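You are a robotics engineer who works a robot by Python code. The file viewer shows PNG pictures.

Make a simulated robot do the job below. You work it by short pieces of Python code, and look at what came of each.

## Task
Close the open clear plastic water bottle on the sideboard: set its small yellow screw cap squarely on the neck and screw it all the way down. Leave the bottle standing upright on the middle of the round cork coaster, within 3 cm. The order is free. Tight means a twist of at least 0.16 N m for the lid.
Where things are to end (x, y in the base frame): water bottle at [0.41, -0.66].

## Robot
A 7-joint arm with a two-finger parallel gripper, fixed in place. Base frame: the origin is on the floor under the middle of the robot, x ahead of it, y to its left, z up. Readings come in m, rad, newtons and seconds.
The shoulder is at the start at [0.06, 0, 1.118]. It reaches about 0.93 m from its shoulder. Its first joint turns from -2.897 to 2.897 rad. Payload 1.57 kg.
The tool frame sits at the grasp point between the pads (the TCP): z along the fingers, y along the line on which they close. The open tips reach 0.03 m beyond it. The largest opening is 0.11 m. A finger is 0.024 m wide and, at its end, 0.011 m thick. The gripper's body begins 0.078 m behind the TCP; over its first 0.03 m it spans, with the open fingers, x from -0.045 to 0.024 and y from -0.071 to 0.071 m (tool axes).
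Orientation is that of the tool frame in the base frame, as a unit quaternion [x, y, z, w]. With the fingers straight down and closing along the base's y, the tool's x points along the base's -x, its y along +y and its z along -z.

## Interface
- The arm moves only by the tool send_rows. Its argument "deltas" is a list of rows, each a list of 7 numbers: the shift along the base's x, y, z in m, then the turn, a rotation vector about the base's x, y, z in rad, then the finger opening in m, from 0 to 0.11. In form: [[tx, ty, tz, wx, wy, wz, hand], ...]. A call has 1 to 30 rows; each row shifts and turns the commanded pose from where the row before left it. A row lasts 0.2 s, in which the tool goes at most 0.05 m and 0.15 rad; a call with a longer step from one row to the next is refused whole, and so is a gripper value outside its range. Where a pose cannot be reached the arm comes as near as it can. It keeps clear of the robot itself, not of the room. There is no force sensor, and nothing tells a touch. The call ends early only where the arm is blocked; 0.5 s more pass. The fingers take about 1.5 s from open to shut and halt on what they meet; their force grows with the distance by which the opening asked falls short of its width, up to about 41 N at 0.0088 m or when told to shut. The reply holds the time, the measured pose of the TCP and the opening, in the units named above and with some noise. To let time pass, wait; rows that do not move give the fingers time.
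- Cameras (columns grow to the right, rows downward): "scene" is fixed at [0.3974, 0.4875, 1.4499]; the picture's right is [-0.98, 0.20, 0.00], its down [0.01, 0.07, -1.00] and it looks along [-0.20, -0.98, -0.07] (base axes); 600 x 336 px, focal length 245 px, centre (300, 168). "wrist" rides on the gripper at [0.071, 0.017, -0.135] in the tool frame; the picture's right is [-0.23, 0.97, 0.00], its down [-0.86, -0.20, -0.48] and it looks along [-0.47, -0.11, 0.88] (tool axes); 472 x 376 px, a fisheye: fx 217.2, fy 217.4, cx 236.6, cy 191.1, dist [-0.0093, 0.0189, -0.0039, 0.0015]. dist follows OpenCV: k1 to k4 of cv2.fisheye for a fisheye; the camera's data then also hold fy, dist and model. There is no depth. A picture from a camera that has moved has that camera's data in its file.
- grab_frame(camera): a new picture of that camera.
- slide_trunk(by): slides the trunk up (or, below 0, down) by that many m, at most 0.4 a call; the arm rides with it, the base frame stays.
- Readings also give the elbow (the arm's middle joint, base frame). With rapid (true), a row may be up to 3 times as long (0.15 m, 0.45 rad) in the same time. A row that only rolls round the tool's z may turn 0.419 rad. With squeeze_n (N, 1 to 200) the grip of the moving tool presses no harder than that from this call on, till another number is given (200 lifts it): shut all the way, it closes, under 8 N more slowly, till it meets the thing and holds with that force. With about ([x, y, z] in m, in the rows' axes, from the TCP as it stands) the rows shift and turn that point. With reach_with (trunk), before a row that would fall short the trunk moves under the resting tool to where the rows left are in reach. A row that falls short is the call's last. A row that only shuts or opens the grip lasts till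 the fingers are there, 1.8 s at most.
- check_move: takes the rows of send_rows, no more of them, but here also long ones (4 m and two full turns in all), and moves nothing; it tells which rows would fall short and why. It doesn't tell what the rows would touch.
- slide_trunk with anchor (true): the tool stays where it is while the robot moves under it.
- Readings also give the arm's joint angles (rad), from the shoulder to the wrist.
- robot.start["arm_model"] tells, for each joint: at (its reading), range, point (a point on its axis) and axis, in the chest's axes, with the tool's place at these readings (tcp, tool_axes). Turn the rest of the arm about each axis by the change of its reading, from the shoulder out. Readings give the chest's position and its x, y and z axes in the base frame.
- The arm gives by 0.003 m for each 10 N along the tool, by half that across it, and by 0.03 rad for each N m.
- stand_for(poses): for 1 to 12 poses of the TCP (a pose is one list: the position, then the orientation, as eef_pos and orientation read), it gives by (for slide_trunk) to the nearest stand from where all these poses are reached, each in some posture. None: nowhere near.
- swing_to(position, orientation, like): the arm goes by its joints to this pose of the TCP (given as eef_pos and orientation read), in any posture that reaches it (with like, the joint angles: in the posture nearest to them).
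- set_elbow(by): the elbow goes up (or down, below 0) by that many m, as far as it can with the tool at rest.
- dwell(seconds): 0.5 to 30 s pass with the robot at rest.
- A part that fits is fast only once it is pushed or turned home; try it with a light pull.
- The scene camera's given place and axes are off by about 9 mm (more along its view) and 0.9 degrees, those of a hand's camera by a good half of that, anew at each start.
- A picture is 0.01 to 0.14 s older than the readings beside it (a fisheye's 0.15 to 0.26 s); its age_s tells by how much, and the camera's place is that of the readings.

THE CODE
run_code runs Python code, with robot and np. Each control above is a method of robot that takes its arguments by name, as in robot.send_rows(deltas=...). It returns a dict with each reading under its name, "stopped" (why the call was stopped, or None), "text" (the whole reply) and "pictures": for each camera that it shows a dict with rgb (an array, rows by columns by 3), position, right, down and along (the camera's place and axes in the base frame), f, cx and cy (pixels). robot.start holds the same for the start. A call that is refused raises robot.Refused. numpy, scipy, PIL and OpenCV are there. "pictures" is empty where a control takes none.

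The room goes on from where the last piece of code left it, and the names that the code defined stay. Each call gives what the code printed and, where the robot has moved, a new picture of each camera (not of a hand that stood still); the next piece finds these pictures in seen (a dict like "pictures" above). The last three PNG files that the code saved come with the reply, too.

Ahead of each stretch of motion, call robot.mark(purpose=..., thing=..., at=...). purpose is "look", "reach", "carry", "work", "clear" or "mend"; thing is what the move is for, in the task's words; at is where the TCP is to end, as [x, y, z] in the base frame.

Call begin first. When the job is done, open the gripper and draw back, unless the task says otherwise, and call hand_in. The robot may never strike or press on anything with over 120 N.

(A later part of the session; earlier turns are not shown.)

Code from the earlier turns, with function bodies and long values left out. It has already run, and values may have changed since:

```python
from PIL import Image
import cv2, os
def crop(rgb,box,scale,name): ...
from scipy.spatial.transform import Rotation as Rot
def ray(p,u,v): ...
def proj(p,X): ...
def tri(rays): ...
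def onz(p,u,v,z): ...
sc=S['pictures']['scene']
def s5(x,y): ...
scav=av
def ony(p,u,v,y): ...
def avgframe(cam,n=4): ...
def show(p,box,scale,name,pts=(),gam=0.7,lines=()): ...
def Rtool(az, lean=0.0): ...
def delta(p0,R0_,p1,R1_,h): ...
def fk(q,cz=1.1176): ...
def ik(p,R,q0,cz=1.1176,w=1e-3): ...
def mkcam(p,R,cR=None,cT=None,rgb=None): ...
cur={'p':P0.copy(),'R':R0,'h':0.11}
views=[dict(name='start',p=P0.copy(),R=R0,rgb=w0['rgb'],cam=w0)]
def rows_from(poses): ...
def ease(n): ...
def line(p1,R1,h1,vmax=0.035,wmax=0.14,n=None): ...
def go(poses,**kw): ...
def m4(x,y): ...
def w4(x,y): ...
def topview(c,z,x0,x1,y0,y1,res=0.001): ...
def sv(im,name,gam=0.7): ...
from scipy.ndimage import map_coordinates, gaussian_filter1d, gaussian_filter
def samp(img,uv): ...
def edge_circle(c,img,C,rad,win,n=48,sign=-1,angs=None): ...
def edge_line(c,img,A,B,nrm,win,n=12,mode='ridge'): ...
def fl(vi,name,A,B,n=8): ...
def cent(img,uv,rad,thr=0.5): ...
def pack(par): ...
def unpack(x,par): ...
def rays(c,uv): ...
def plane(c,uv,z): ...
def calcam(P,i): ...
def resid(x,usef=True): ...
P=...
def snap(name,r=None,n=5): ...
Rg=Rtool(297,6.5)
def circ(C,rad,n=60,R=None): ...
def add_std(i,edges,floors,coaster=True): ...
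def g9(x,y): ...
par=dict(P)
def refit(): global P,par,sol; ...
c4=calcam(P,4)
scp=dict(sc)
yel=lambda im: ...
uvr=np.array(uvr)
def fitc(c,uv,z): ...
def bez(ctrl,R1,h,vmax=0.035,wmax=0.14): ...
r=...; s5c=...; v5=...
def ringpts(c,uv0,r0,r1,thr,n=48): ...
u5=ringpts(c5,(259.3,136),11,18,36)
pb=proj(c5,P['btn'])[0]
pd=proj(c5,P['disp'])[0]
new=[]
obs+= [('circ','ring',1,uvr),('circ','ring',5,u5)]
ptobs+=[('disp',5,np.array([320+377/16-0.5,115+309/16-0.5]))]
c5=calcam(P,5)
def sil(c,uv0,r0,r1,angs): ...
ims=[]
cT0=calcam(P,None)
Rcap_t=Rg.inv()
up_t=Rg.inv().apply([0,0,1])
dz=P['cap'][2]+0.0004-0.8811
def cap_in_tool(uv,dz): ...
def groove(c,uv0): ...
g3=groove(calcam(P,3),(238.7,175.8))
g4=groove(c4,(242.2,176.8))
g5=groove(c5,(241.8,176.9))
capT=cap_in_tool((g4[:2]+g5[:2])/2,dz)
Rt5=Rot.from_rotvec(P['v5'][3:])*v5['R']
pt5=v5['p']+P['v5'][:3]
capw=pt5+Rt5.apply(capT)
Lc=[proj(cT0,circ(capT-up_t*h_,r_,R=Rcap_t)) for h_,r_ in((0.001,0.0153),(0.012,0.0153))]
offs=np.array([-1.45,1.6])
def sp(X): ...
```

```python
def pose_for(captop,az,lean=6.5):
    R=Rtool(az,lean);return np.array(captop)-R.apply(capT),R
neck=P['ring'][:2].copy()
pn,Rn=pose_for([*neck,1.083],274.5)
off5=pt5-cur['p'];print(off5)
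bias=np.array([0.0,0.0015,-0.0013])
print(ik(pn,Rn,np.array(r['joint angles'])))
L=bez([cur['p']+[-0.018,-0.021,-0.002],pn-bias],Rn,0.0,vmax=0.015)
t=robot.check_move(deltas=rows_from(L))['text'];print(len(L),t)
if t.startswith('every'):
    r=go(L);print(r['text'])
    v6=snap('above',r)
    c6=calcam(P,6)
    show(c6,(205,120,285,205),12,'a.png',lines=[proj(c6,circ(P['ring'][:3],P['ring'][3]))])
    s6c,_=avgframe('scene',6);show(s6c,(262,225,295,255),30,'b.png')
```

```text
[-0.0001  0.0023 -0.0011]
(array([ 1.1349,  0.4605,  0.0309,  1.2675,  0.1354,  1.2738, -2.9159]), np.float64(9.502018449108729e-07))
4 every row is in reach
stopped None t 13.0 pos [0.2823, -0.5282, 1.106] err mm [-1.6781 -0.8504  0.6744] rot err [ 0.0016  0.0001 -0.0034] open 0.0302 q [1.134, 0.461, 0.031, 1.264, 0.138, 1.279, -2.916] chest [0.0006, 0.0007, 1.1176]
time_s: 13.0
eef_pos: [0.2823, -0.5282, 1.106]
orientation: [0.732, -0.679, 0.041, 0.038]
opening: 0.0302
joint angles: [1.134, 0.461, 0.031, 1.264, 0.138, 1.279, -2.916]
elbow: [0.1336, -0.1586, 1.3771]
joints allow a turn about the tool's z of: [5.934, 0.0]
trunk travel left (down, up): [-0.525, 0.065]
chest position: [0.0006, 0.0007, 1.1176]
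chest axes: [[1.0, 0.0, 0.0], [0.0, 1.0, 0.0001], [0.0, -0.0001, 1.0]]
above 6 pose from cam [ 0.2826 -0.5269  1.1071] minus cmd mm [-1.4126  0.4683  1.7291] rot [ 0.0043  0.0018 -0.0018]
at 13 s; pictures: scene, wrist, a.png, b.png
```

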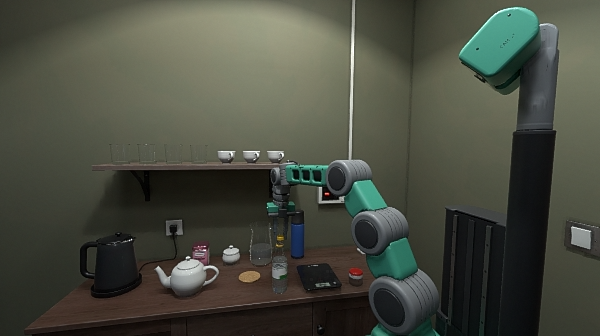

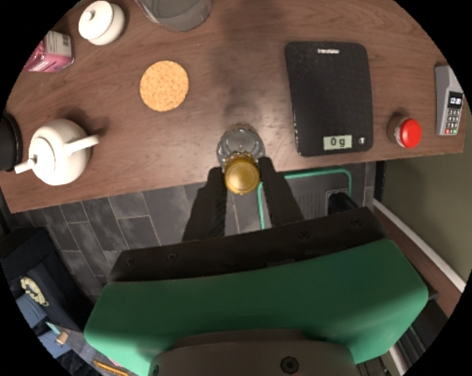

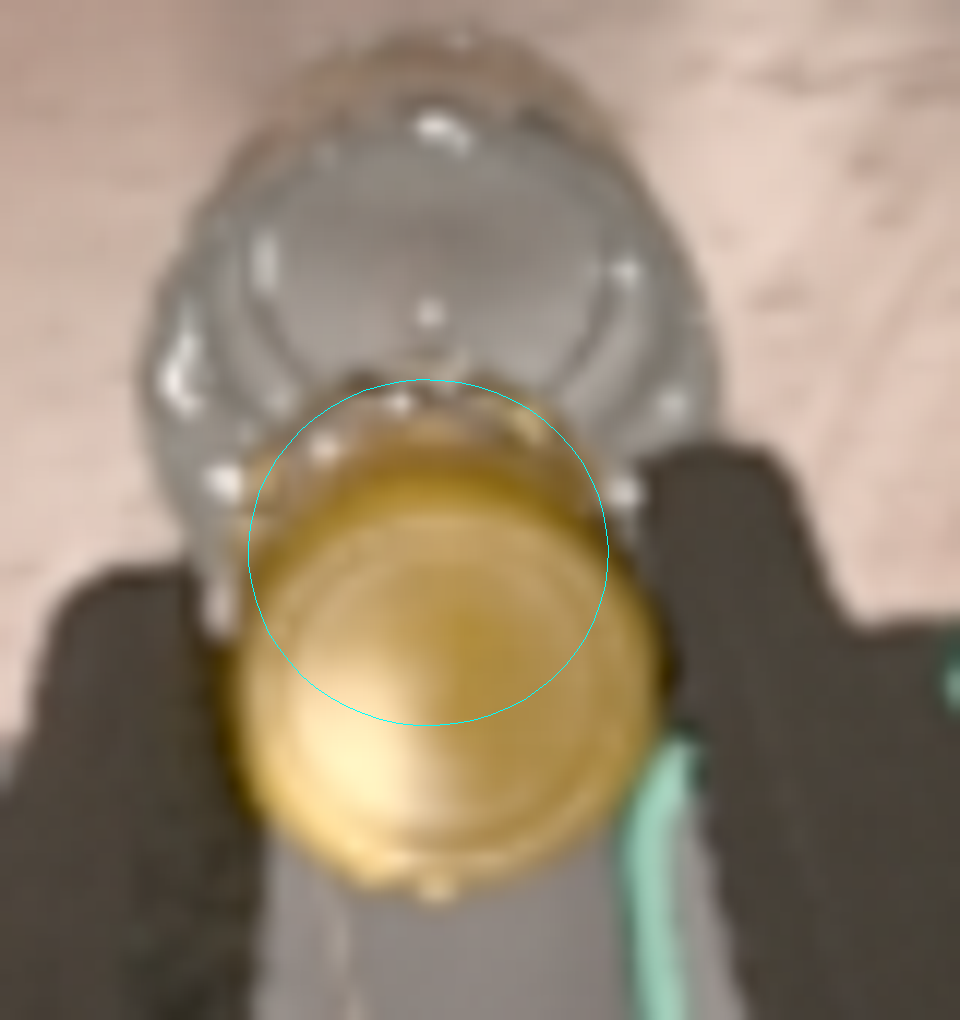

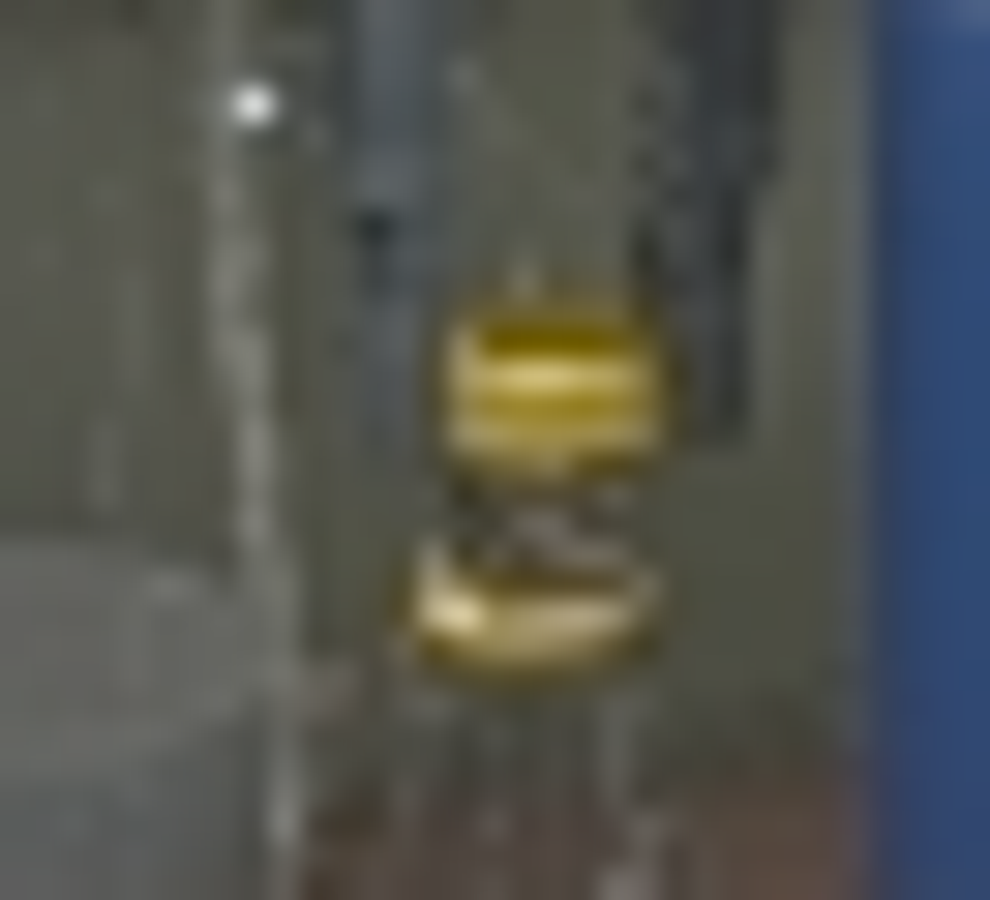

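```python
def dispc(c):
    # centre of the scale's display from its outline
    D=P['disp'];im=c['rgb'][...,1]
    tv=topview(c,D[2],D[0]-0.045,D[0]+0.045,D[1]-0.025,D[1]+0.025,0.00025)[...,1]
    lo,hi=np.percentile(tv,10),np.percentile(tv,90)
    from scipy.ndimage import binary_fill_holes,label,binary_closing
    m=tv>(lo+hi)/2;l,n=label(m);k=np.argmax(np.bincount(l.ravel())[1:])+1;m=(l==k).astype(np.uint8)
    h=cv2.convexHull(cv2.findNonZero(m));M=cv2.moments(h)
    X=np.array([D[0]-0.045+M['m10']/M['m00']*0.00025,D[1]+0.025-M['m01']/M['m00']*0.00025,D[2]])
    return proj(c,X)[0]
for i in(0,1,5):print(dispc(calcam(P,i)),[o[2] for o in ptobs if o[0]=='disp' and o[1]==i])
ptobs=[o for o in ptobs if o[0]!='disp']+[('disp',i,dispc(calcam(P,i))) for i in(0,1,5,6)]
add_std(6,[(0.38,0.85,14),(-0.2,0.05,6)],[('x2',-0.12,0.02,4),('x3',-0.1,0.3,7)])
u6=ringpts(c6,proj(c6,P['ring'][:3])[0],12,18,25);u6=u6[u6[:,1]<162]
par['v6']=np.zeros(6);refit()
c6=calcam(P,6)
show(c6,(0,20,472,260),3,'a.png',np.vstack([o[3] for o in obs if o[2]==6]+[u6]))
def truepose(i):
    e=P.get('v%d'%i,np.zeros(6));return views[i]['p']+e[:3],Rot.from_rotvec(e[3:])*views[i]['R']
p6,R6=truepose(6);cT0=calcam(P,None);capT=cap_in_tool(groove(c6,(241.5,177))[:2],P['cap'][2]+0.0004-0.8811)
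print('capT',capT,'cap top',p6+R6.apply(capT),'ring',P['ring'],'ring from v6',fitc(c6,u6,P['ring'][2]))
Y=lambda c:np.clip(yel(c['rgb'])-12,0,None)
print('scene x: cap',cent(yel(s6c['rgb']),(280,237.7),4.5),'ring',cent(yel(scav),(279.3,245),5.5),proj(sc,p6+R6.apply(capT)-[0,0,0.006]),proj(sc,P['ring'][:3]))
```

```text
[173.0498 119.3624] [array([173.125, 119.125])]
[296.4465  19.942 ] [array([295.875,  20.   ])]
[343.8076 133.929 ] [array([343.0625, 133.8125])]
rms 0.7238497191894904
dr [-0.0042  0.0003 -0.0001] [0.0015 0.0016 0.0026]
dt [ 0.005  -0.0041 -0.0092] [0.001  0.0005 0.0021]
coaster [ 0.4127 -0.6562  0.8539  0.05  ] [0.0007 0.0009 0.002  0.0004]
cap [ 0.5495 -0.5175  0.8601  0.0148] [0.0006 0.0008 0.002  0.0004]
edge [-0.4529 -0.0033] [0.0008 0.0026]
fw [0.0111 0.0011] [0.0003 0.0005]
v0 [-0.0001  0.0001 -0.0002  0.0024  0.0017  0.002 ] [0.0007 0.0007 0.0007 0.0022 0.0019 0.0018]
v1 [ 0.0002  0.0001 -0.0006 -0.0011  0.0009 -0.0012] [0.0006 0.0005 0.0007 0.0014 0.0012 0.0011]
v2 [ 0.0001 -0.0008  0.001   0.0013  0.0009 -0.001 ] [0.0005 0.0005 0.0007 0.0013 0.0012 0.0011]
v3 [ 0.0003  0.0001  0.0009 -0.     -0.0002 -0.0005] [0.0005 0.0005 0.0008 0.0012 0.0011 0.0011]
ring [ 0.2843 -0.5287  1.0476  0.0151] [0.0006 0.0008 0.0027 0.0004]
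v5 [-0.0005  0.0003  0.      0.0018 -0.0021  0.0012] [0.0005 0.0006 0.0006 0.0021 0.0012 0.0011]
v6 [-0.     -0.0001 -0.0005  0.0002 -0.      0.0006] [0.0005 0.0005 0.0006 0.0014 0.001  0.001 ]
capT [ 0.0009 -0.0001  0.0208] cap top [ 0.2828 -0.5301  1.086 ] ring [ 0.2843 -0.5287  1.0476  0.0151] ring from v6 [ 0.2846 -0.5293  0.0145]
scene x: cap [279.8776 237.49  ] ring [278.7797 245.1586] [[277.7557 237.9156]] [[277.5042 245.5098]]
at 13 s; pictures: a.png
```

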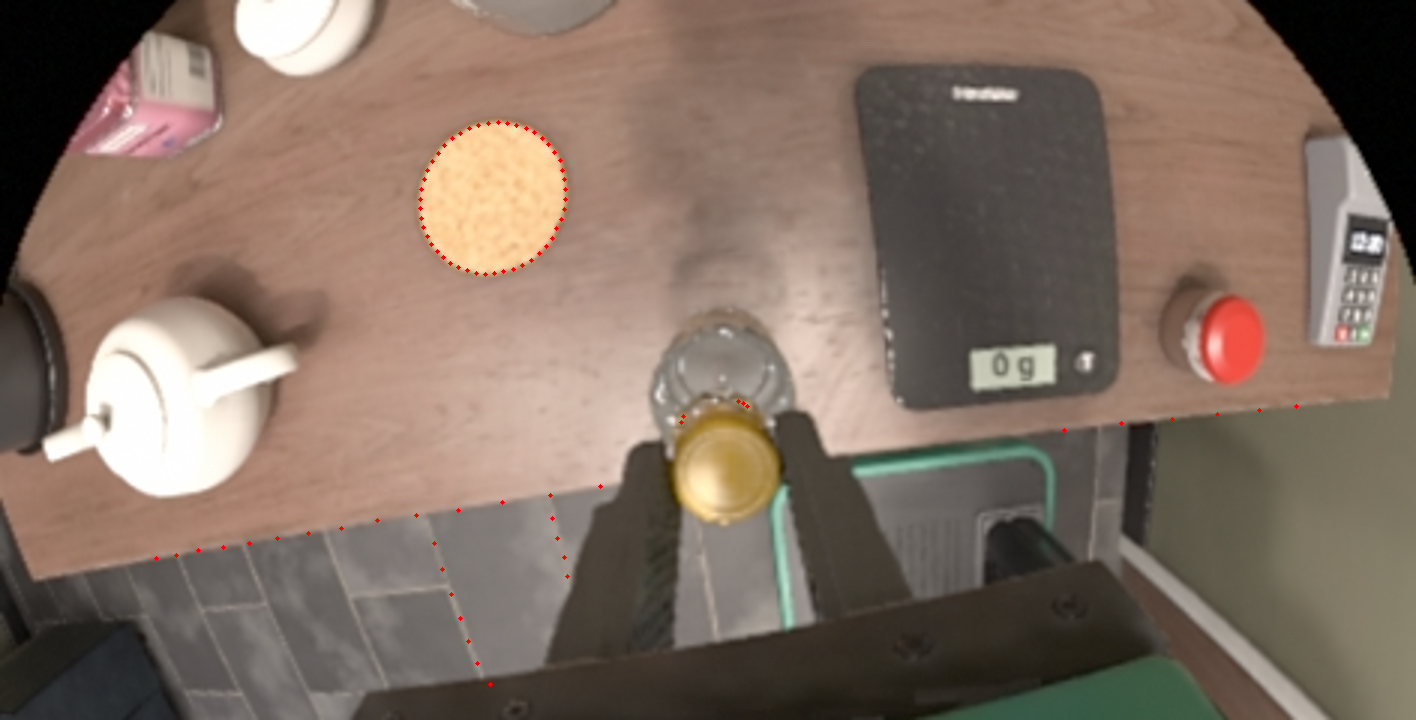

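```python
neck=P['ring'][:2].copy()
p0=cur['p'].copy()
dxy=np.array([0.0020,0.0012,0])
L=[(p0+dxy+[0,0,-z],Rn,0.0) for z in(0.003,0.007,0.010,0.012,0.0135)]
r=go(L)
def look(name,r,box=(205,120,285,205)):
    v=snap(name,r);i=len(views)-1;c=calcam(P,i)
    g=groove(c,(241.5,177));print('groove',g,'cap top',v['p']+v['R'].apply(capT),'by reply',np.array(r['eef_pos'])+Rot.from_quat(r['orientation']).apply(capT))
    show(c,box,11,'a.png',lines=[proj(c,circ(P['ring'][:3],P['ring'][3])),proj(c,circ([*P['ring'][:2],0.853],0.031))])
    s_,_=avgframe('scene',6);v['scene']=s_;show(s_,(255,220,305,300),12,'b.png');return v
v7=look('touch',r)
```

```text
stopped None t 14.1 pos [0.2857, -0.5252, 1.0952] err mm [-0.2781  0.9496  3.3744] rot err [-0.0012 -0.     -0.0035] open 0.0302 q [1.129, 0.456, 0.045, 1.285, 0.129, 1.248, -2.902] chest [0.0005, 0.0009, 1.1177]
touch 7 pose from cam [ 0.2853 -0.5247  1.0938] minus cmd mm [-0.6286  1.4289  1.9346] rot [ 0.0012  0.003  -0.001 ]
groove [241.3 177.   13.2] cap top [ 0.2856 -0.5279  1.0732] by reply [ 0.286  -0.5284  1.0746]
at 14 s; pictures: scene, wrist, a.png, b.png
```

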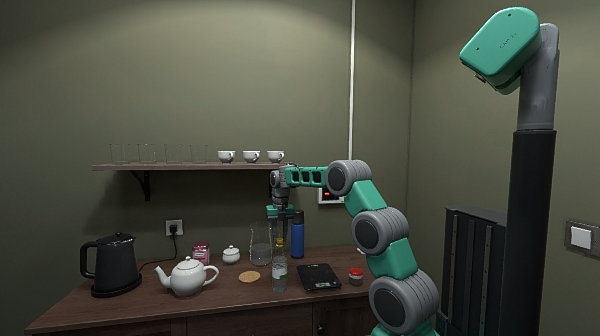

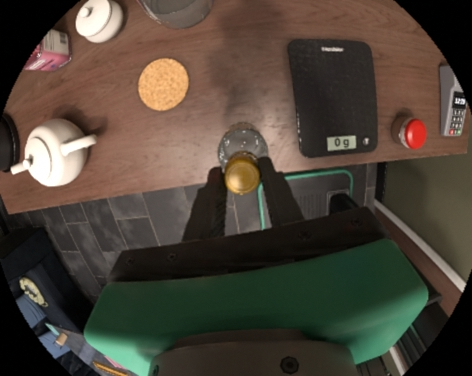

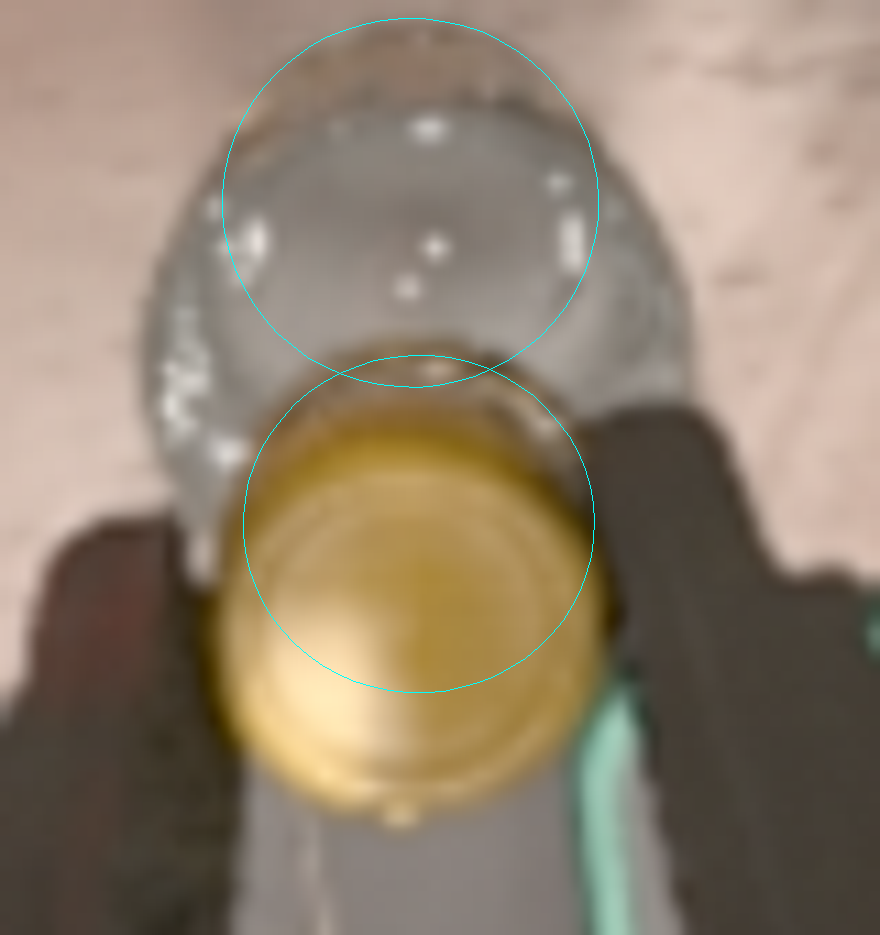

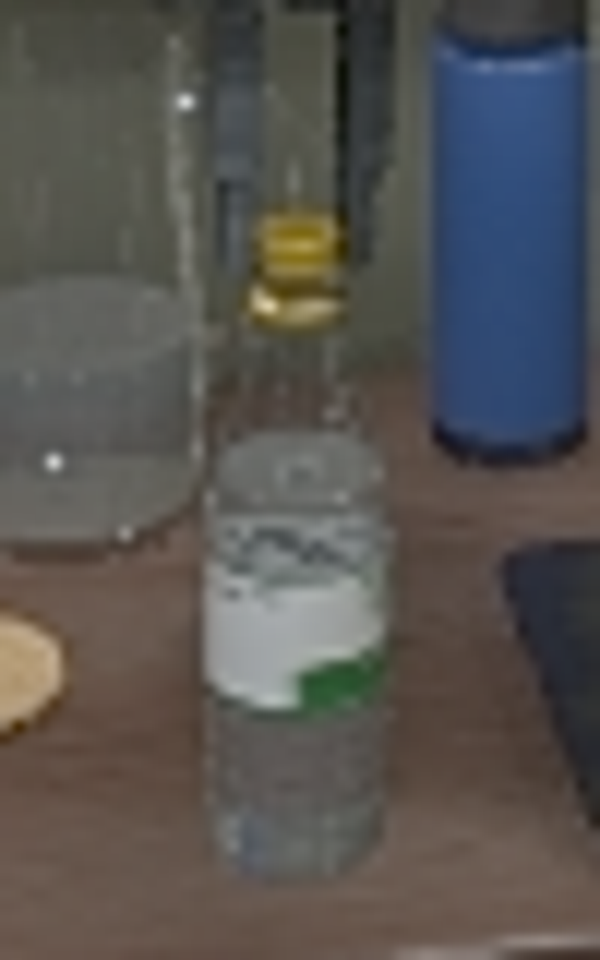

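```python
add_std(7,[(0.38,0.85,14),(-0.2,0.05,6)],[('x2',-0.12,0.02,4),('x3',-0.1,0.3,7)])
ptobs+=[('disp',7,dispc(calcam(P,7)))]
par['v7']=np.zeros(6);refit()
c7=calcam(P,7);p7,R7=truepose(7)
print('cap top',p7+R7.apply(capT),'cmd',cur['p']+cur['R'].apply(capT),'neck',P['ring'])
show(c7,(215,140,270,200),16,'a.png',lines=[proj(c7,circ(P['ring'][:3],P['ring'][3])),proj(c7,circ(p7+R7.apply(capT)-[0,0,0.013],0.0153))],gam=0.9)
show(v7['scene'],(262,225,295,255),30,'b.png')
```

```text
rms 0.7457390832213145
dr [-0.0039 -0.      0.0002] [0.0015 0.0016 0.0025]
dt [ 0.005  -0.004  -0.0092] [0.001  0.0004 0.0021]
coaster [ 0.4126 -0.6562  0.8539  0.0499] [0.0006 0.0009 0.002  0.0003]
cap [ 0.5495 -0.5175  0.8602  0.0148] [0.0006 0.0008 0.002  0.0004]
edge [-0.4529 -0.0037] [0.0008 0.0025]
fw [0.0111 0.0012] [0.0003 0.0005]
v0 [-0.0001  0.0001 -0.0002  0.0029  0.0017  0.0023] [0.0007 0.0007 0.0007 0.0023 0.0019 0.0019]
v1 [ 0.0001  0.0002 -0.0006 -0.0011  0.0011 -0.0012] [0.0006 0.0005 0.0007 0.0014 0.0012 0.0011]
v2 [ 0.0001 -0.0008  0.0009  0.0011  0.0009 -0.001 ] [0.0005 0.0005 0.0007 0.0013 0.0012 0.001 ]
v3 [ 0.0003  0.0001  0.0008 -0.0001 -0.0001 -0.0006] [0.0005 0.0005 0.0007 0.0012 0.0011 0.001 ]
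ring [ 0.2842 -0.5287  1.0475  0.0151] [0.0005 0.0008 0.0027 0.0004]
v5 [-0.0005  0.0004  0.      0.0017 -0.0019  0.0011] [0.0005 0.0006 0.0005 0.002  0.0011 0.001 ]
v6 [-0.0001 -0.0001 -0.0005  0.0002  0.0002  0.0005] [0.0005 0.0005 0.0006 0.0013 0.001  0.0009]
v7 [ 0.0001 -0.0002  0.      0.0002 -0.0008  0.0002] [0.0005 0.0005 0.0005 0.0013 0.001  0.0009]
cap top [ 0.2857 -0.5281  1.0732] cmd [ 0.2863 -0.5294  1.0713] neck [ 0.2842 -0.5287  1.0475  0.0151]
at 14 s; pictures: a.png, b.png
```

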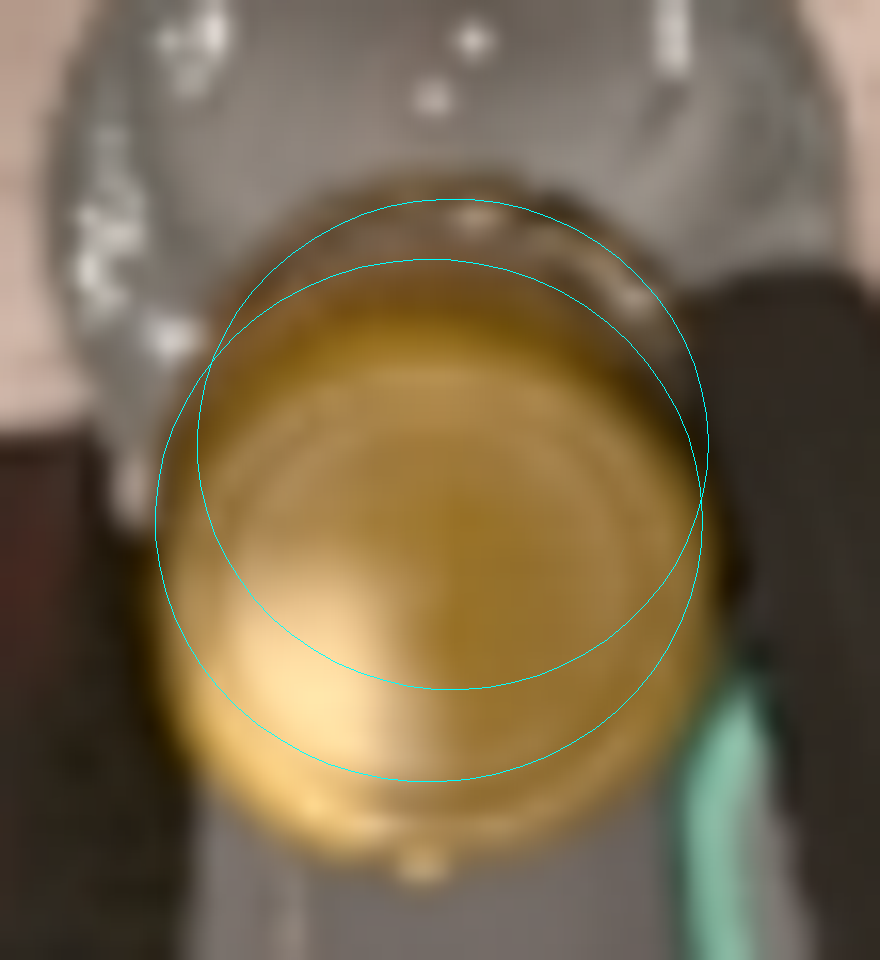

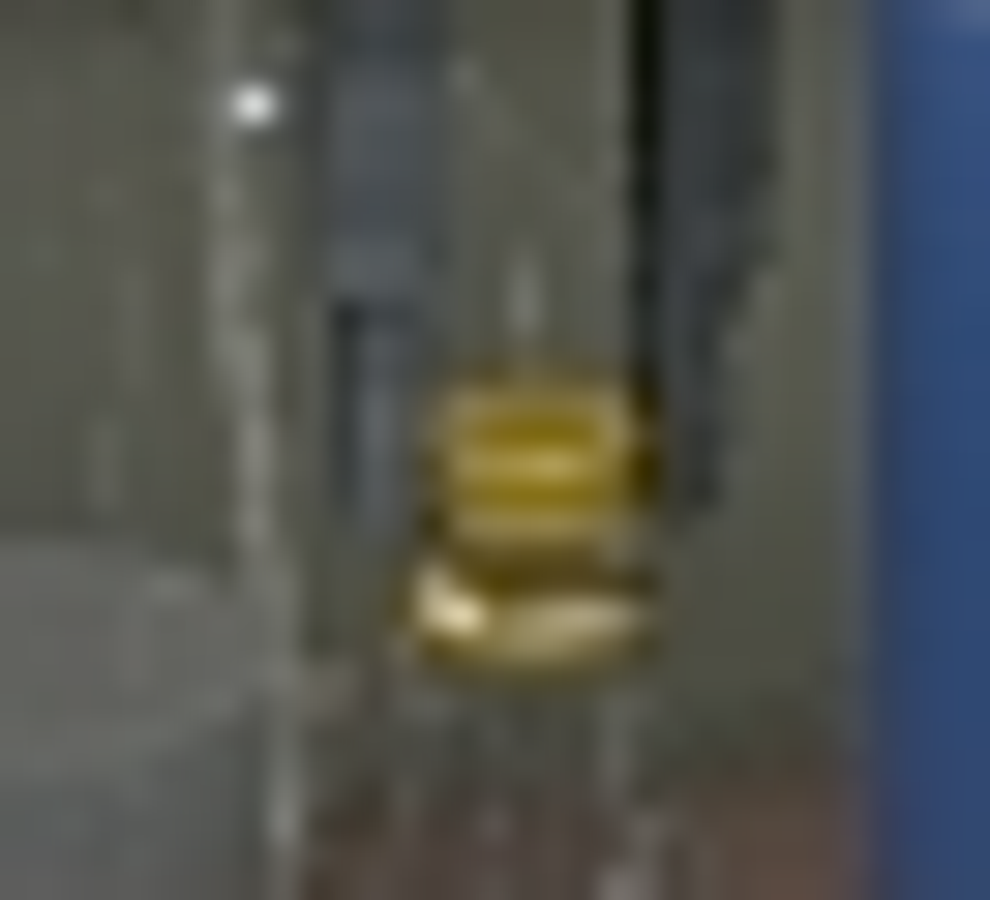

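```python
robot.mark(purpose='work',thing='yellow screw cap',at=[0.284,-0.526,1.086])
p0=cur['p'].copy()
L=[(p0+[-0.0009,-0.0004,-z],Rn,0.0) for z in(0.002,0.004,0.006,0.008)]
r=go(L)
v8=look('seat',r)
show(v8['scene'],(262,225,295,255),30,'c.png')
```

```text
stopped None t 15.2 pos [0.2861, -0.5254, 1.0949] err mm [ 1.0219  1.1496 11.0744] rot err [-0.0098 -0.0005 -0.0048] open 0.0302 q [1.127, 0.452, 0.049, 1.288, 0.141, 1.236, -2.911] chest [-0.0008, 0.0013, 1.1188]
seat 8 pose from cam [ 0.2848 -0.5252  1.0942] minus cmd mm [-0.2506  1.3634 10.3247] rot [-0.0104  0.0001 -0.0022]
groove [241.3 177.   13.2] cap top [ 0.2851 -0.5286  1.0736] by reply [ 0.2864 -0.5288  1.0744]
at 15 s; pictures: scene, wrist, a.png, b.png, c.png
```

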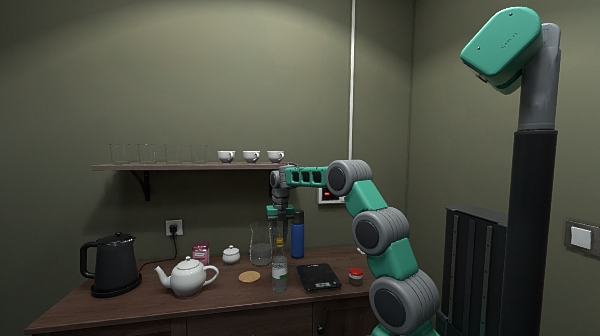

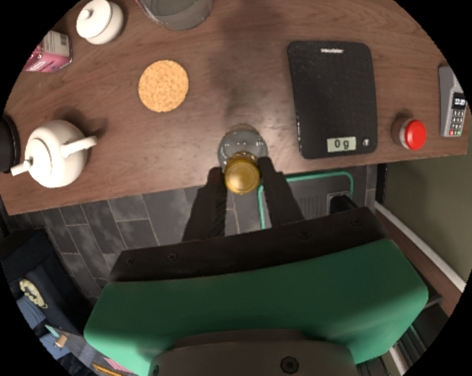

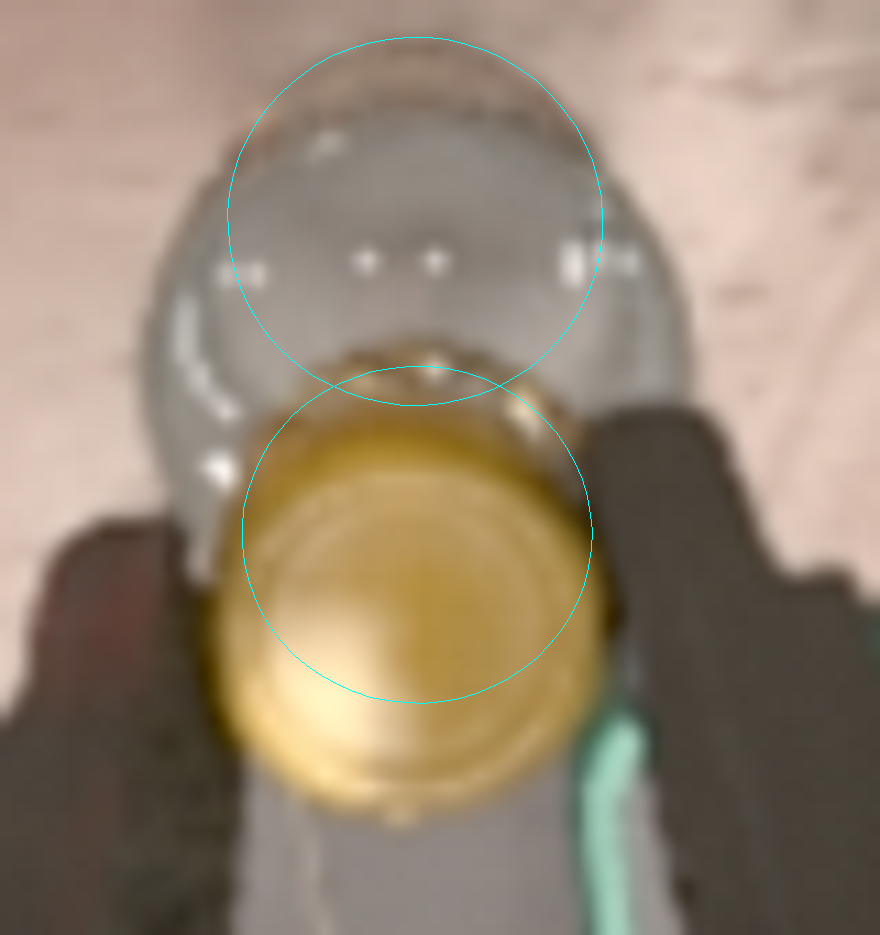

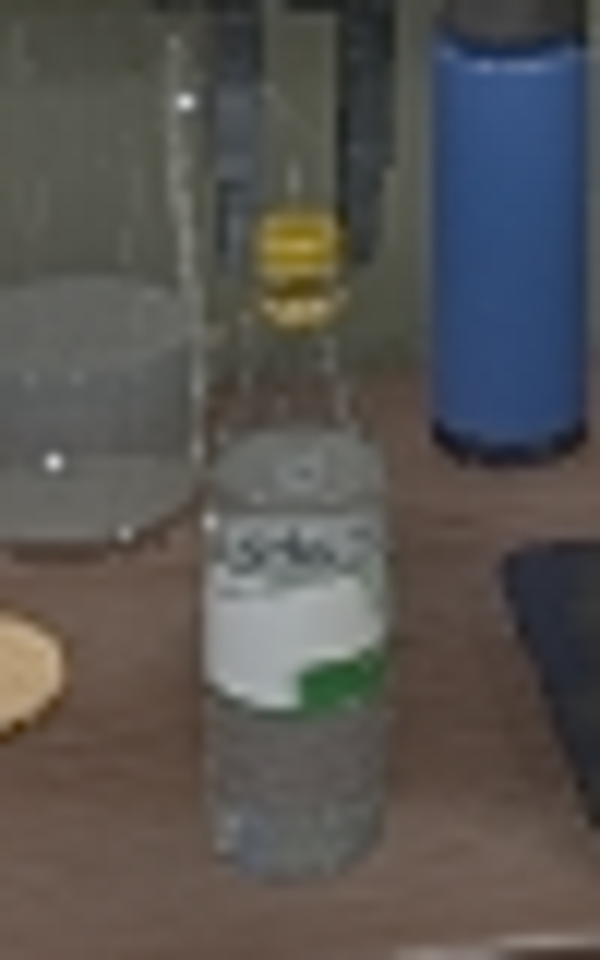

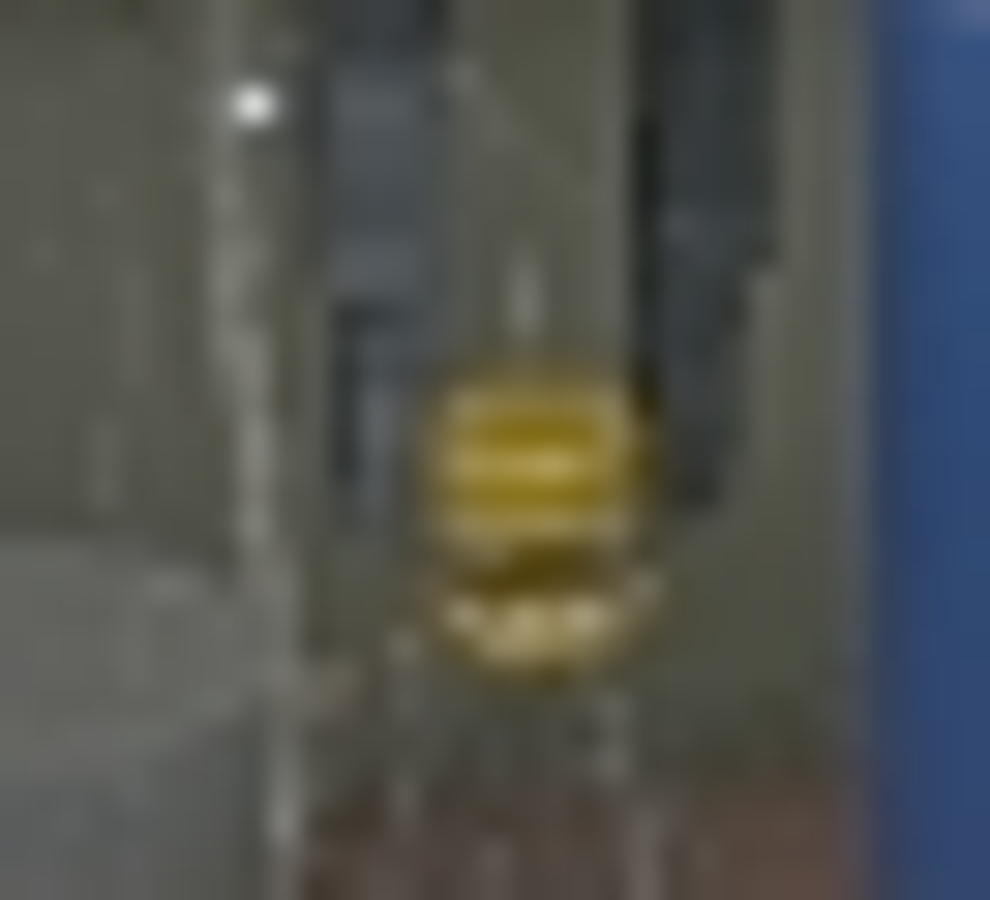

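```python
def symm(i,X0,capuv):
    c=calcam(P,i);o=c['position'];d=np.array(X0)-o;d/=np.linalg.norm(d)
    ex=np.cross(d,[0,0,1]);ex/=np.linalg.norm(ex);ey=np.cross(d,ex)
    a=np.arange(-0.16,0.1601,0.0005);b=np.arange(-0.26,0.12,0.0005);A,B=np.meshgrid(a,b)
    uv=proj(c,o+d+A.reshape(-1,1)*ex+B.reshape(-1,1)*ey*-np.sign(ey[2])*-1).reshape(*A.shape,2).astype(np.float32)
    return cv2.remap(c['rgb'].astype(np.float32),uv[...,0],uv[...,1],cv2.INTER_CUBIC),a,b,ex
ims=[]
for i in(6,7,8):
    c=calcam(P,i);g=groove(c,(241.5,177));X0=c['position']+0.175*rays(c,g[None,:2])[0]
    im,a,b,ex=symm(i,X0,g)
    G=im[...,0];res=[]
    for bb in np.arange(-0.22,-0.095,0.015):
        row=G[np.argmin(abs(b-bb))-4:np.argmin(abs(b-bb))+5].mean(0);gr=gaussian_filter1d(row,5,order=1)
        l=np.argmin(np.where(a<-0.03,gr,0));r_=np.argmax(np.where(a>0.03,gr,0));res.append((a[l]+a[r_])/2*175)
    print(i,ex,'mid of outline rel. to cap, mm at cap range',np.round(res,2))
    im=im.copy();im[:,len(a)//2]=[0,255,255];ims.append(im)
sv(np.hstack(ims),'a.png',0.8)
show(calcam(P,5),(235,112,285,162),20,'b.png',gam=1.0)
```

```text
6 [ 0.9897 -0.1429  0.    ] mid of outline rel. to cap, mm at cap range [ 0.44  0.57  0.88  0.53  0.74  0.7  -1.31  0.74  0.44]
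7 [ 0.9897 -0.1431  0.    ] mid of outline rel. to cap, mm at cap range [-1.49 -0.74 -0.96 -1.05 -4.94 -1.22 -0.96 -1.01 -1.05]
8 [ 0.9877 -0.1561  0.    ] mid of outline rel. to cap, mm at cap range [-0.83 -0.22 -0.44 -0.48  3.37 -0.79 -0.61 -0.74 -0.7 ]
at 15 s; pictures: a.png, b.png
```

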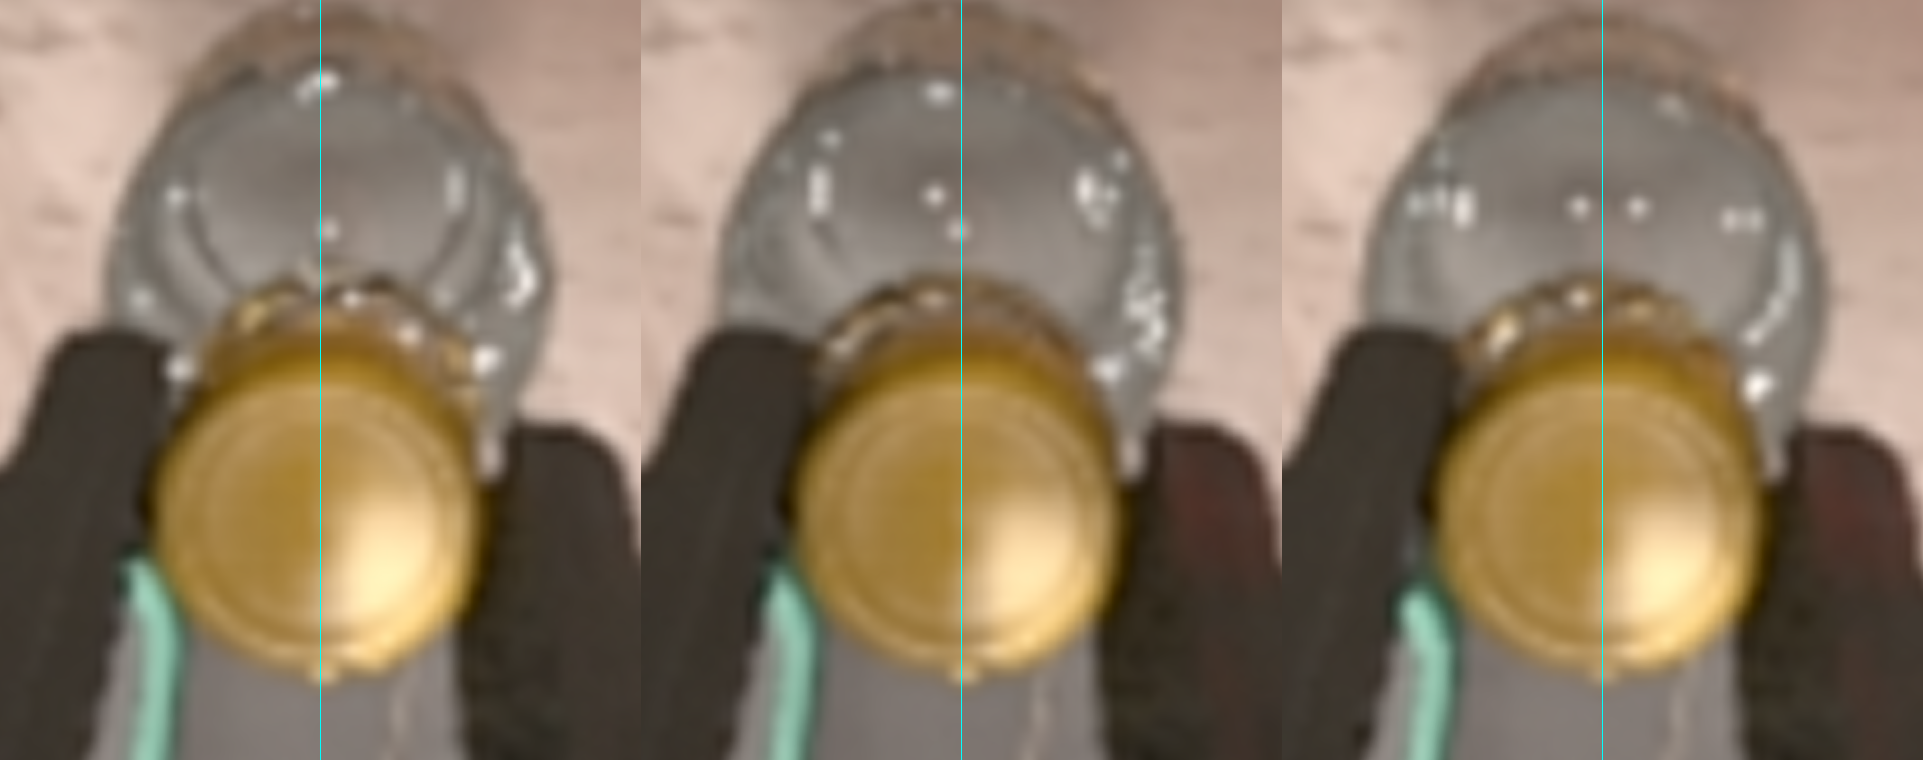

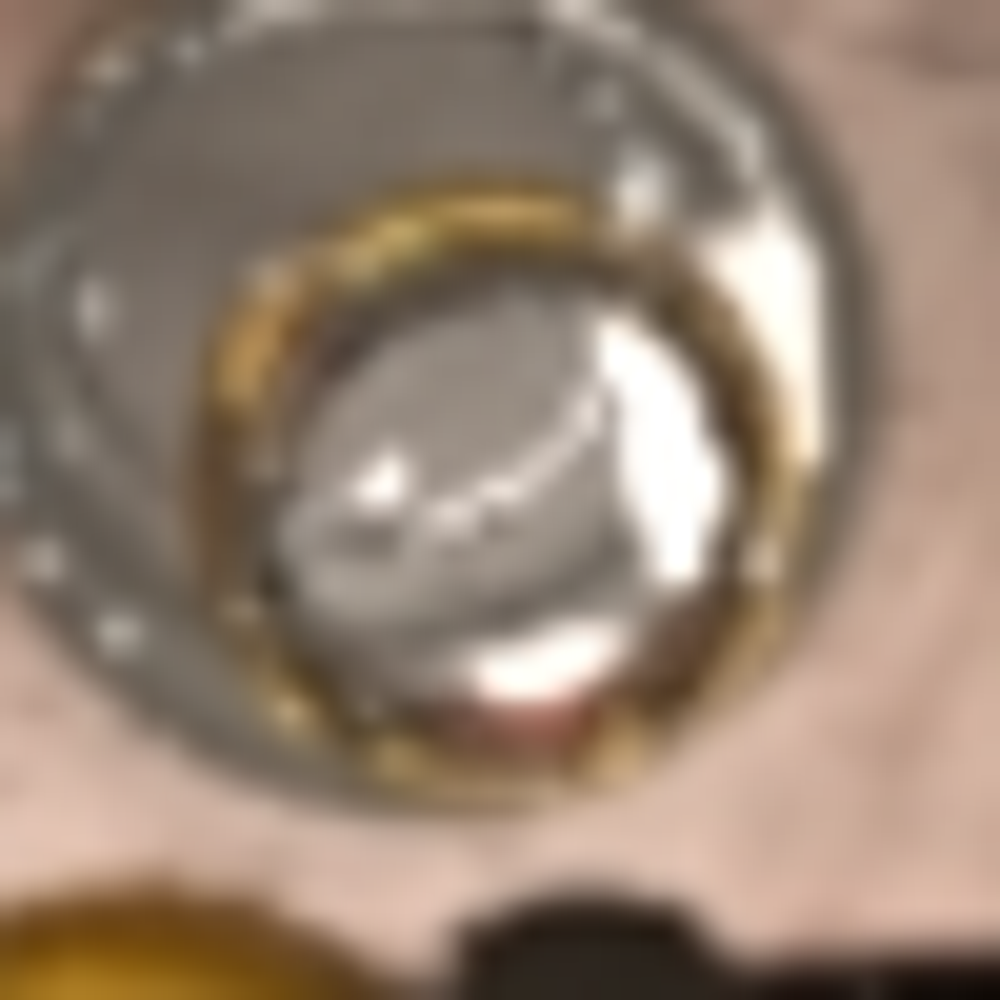

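```python
print('cmd cap top',cur['p']+cur['R'].apply(capT))
def turn(az0,az1,c1_,lean=6.5,step=8.3,h=0.0):
    c0=cur['p']+cur['R'].apply(capT);n=1
    while np.diff(np.r_[0,ease(n)]).max()*abs(az1-az0)>step:n+=1
    out=[]
    for k,e in enumerate(ease(n)):
        w=min(1,(k+1)/3);p,R=pose_for(c0+(np.array(c1_)-c0)*w,az0+(az1-az0)*e,lean);out.append((p,R,h))
    return out
ctr=np.array([0.2845,-0.5300,1.0665])
L=turn(274.5,124.5,ctr)
q=np.array(r['joint angles'])
for az in np.arange(274.5,-75,-30):
    p,R=pose_for(ctr,az);q,e=ik(p,R,q);print(az,q,round(e,4))
t=robot.check_move(deltas=rows_from(L))['text'];print(len(L),t)
if t.startswith('every'):
    r=go(L);print(r['text'])
    v9=look('turn1',r,box=(195,120,295,225))
    show(v9['scene'],(262,225,295,255),30,'c.png')
```

```text
cmd cap top [ 0.2854 -0.5298  1.0633]
274.5 [ 1.1376  0.4598  0.0526  1.2864  0.1191  1.2342 -2.9014] 0.0
244.5 [ 1.0868  0.5077  0.0433  1.2286  0.3212  1.2798 -2.5241] 0.0
214.5 [ 1.0458  0.6048  0.0145  1.1203  0.5707  1.3606 -2.209 ] 0.0
184.5 [ 1.0219  0.8338 -0.2293  1.0816  0.8866  1.4478 -1.982 ] 0.0034
154.5 [ 1.0629  0.8289 -0.2327  1.0922  0.6911  1.499  -1.3063] 0.0078
124.5 [ 1.1263  0.8345 -0.2328  1.0766  0.3291  1.5655 -0.4859] 0.0038
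94.5 [ 1.1026  0.9249 -0.2548  0.9572  0.7281  1.6357 -0.3396] 0.0
64.5 [ 1.0976  0.9899 -0.274   0.872   1.0507  1.6748 -0.1332] 0.0
34.5 [ 1.0943  1.0325 -0.2852  0.8103  1.3339  1.6868  0.112 ] 0.0
4.5 [ 1.0882  1.1356 -0.4538  0.8518  1.4661  1.6763  0.5097] 0.0044
-25.5 [ 1.0721  1.1317 -0.4538  0.8491  1.4661  1.6398  1.0481] 0.0131
-55.5 [ 1.0456  1.1222 -0.4538  0.8612  1.4661  1.583   1.5983] 0.0172
20 would fall short: row 12, 13, 14, 17 (row 12: the arm can't take that pose from this posture; short by 0.002 m and 0.14 rad; another posture of the arm reaches the last pose; with reach_with the robot looks for a place from which the rows are in reach)
at 15 s; pictures: scene, wrist
```

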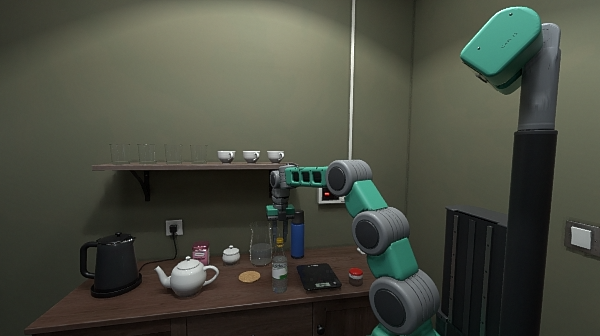

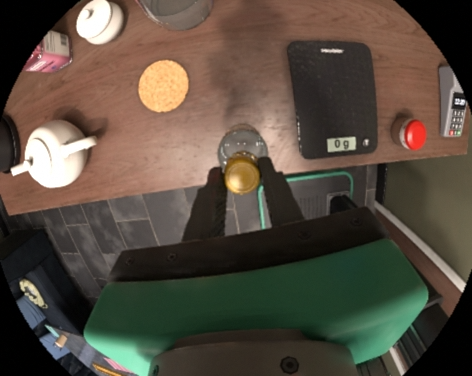

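```python
q=np.array(r['joint angles'])
for az in (280,282,284):
    print(az,ik(np.array([0.2845,-0.529,1.093]),Rtool(az,0),q))
Rv=Rtool(282,0)
pv=np.array([0.2848,-0.5297,1.0925])
pa,_=pose_for([0.2852,-0.5298,1.0715],274.5)
pa1,_=pose_for([0.2853,-0.5298,1.0675],274.5)
L=[(pa1,Rn,0.0),(pa,Rn,0.0),(pa,Rn,0.044)]
piv=Rn.apply(capT)
for e in (0.3,0.7,1.0):
    R=Rot.from_rotvec((Rv*Rn.inv()).as_rotvec()*e)*Rn
    L.append((pa+(pv-pa)*e,R,0.044))
rows=rows_from(L)
print(np.array(rows))
print(robot.check_move(deltas=rows+[[0,0,0,0,0,-2.9,0],[0,0,0,0,0,-2.9,0]])['text'])
```

```text
280 (array([ 1.1713,  0.5817,  0.0079,  1.1393, -0.0004,  1.4127, -2.9162]), np.float64(5.915625868113139e-06))
282 (array([ 1.1713,  0.5818,  0.0078,  1.1393, -0.0004,  1.4127, -2.9511]), np.float64(5.2656975129545855e-06))
284 (array([ 1.1714,  0.5817,  0.0079,  1.1392, -0.0004,  1.4127, -2.986 ]), np.float64(4.695230682779651e-06))
[[-0.0001 -0.      0.0042  0.      0.      0.      0.    ]
 [-0.0001  0.      0.004   0.      0.      0.      0.    ]
 [ 0.      0.      0.      0.      0.      0.      0.044 ]
 [-0.     -0.0009  0.0001  0.0337  0.0049  0.0392  0.044 ]
 [-0.     -0.0012  0.0002  0.0449  0.0065  0.0523  0.044 ]
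 [-0.     -0.0009  0.0001  0.0337  0.0049  0.0392  0.044 ]]
every row is in reach
at 15 s; pictures: scene, wrist
```

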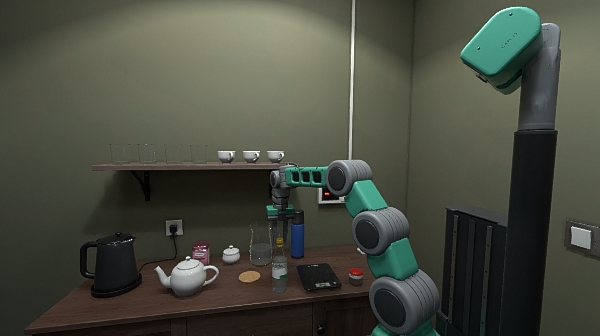

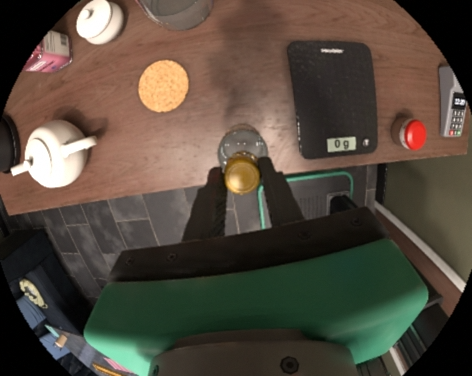

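```python
robot.mark(purpose='reach',thing='yellow screw cap',at=[float(x) for x in pv])
r=go(L);print(r['text'])
v9=snap('upright',r);c9=calcam(P,9)
show(c9,(195,115,295,215),10,'a.png',lines=[proj(c9,circ(P['ring'][:3],P['ring'][3])),proj(c9,circ([*P['ring'][:2],1.0725],0.0153)),proj(c9,circ([*P['ring'][:2],0.853],0.031))])
s_,_=avgframe('scene',6);v9['scene']=s_;show(s_,(262,225,295,255),30,'b.png')
```

```text
stopped None t 17.3 pos [0.2842, -0.5272, 1.0921] err mm [-0.6  2.5 -0.4] rot err [-0.      0.      0.0016] open 0.0443 q [1.166, 0.576, 0.014, 1.145, 0.014, 1.407, -2.96] chest [0.0007, 0.0008, 1.1184]
time_s: 17.3
eef_pos: [0.2842, -0.5272, 1.0921]
orientation: [0.778, -0.629, 0.0, 0.0]
opening: 0.0443
joint angles: [1.166, 0.576, 0.014, 1.145, 0.014, 1.407, -2.96]
elbow: [0.1401, -0.189, 1.3587]
joints allow a turn about the tool's z of: [5.934, 0.0]
trunk travel left (down, up): [-0.525, 0.065]
chest position: [0.0007, 0.0008, 1.1184]
chest axes: [[1.0, 0.0, 0.0001], [0.0, 1.0, -0.0001], [-0.0001, 0.0001, 1.0]]
upright 9 pose from cam [ 0.2852 -0.5293  1.092 ] minus cmd mm [ 0.3967  0.4053 -0.4982] rot [-0.0013  0.0005  0.0014]
at 17 s; pictures: scene, wrist, a.png, b.png
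```

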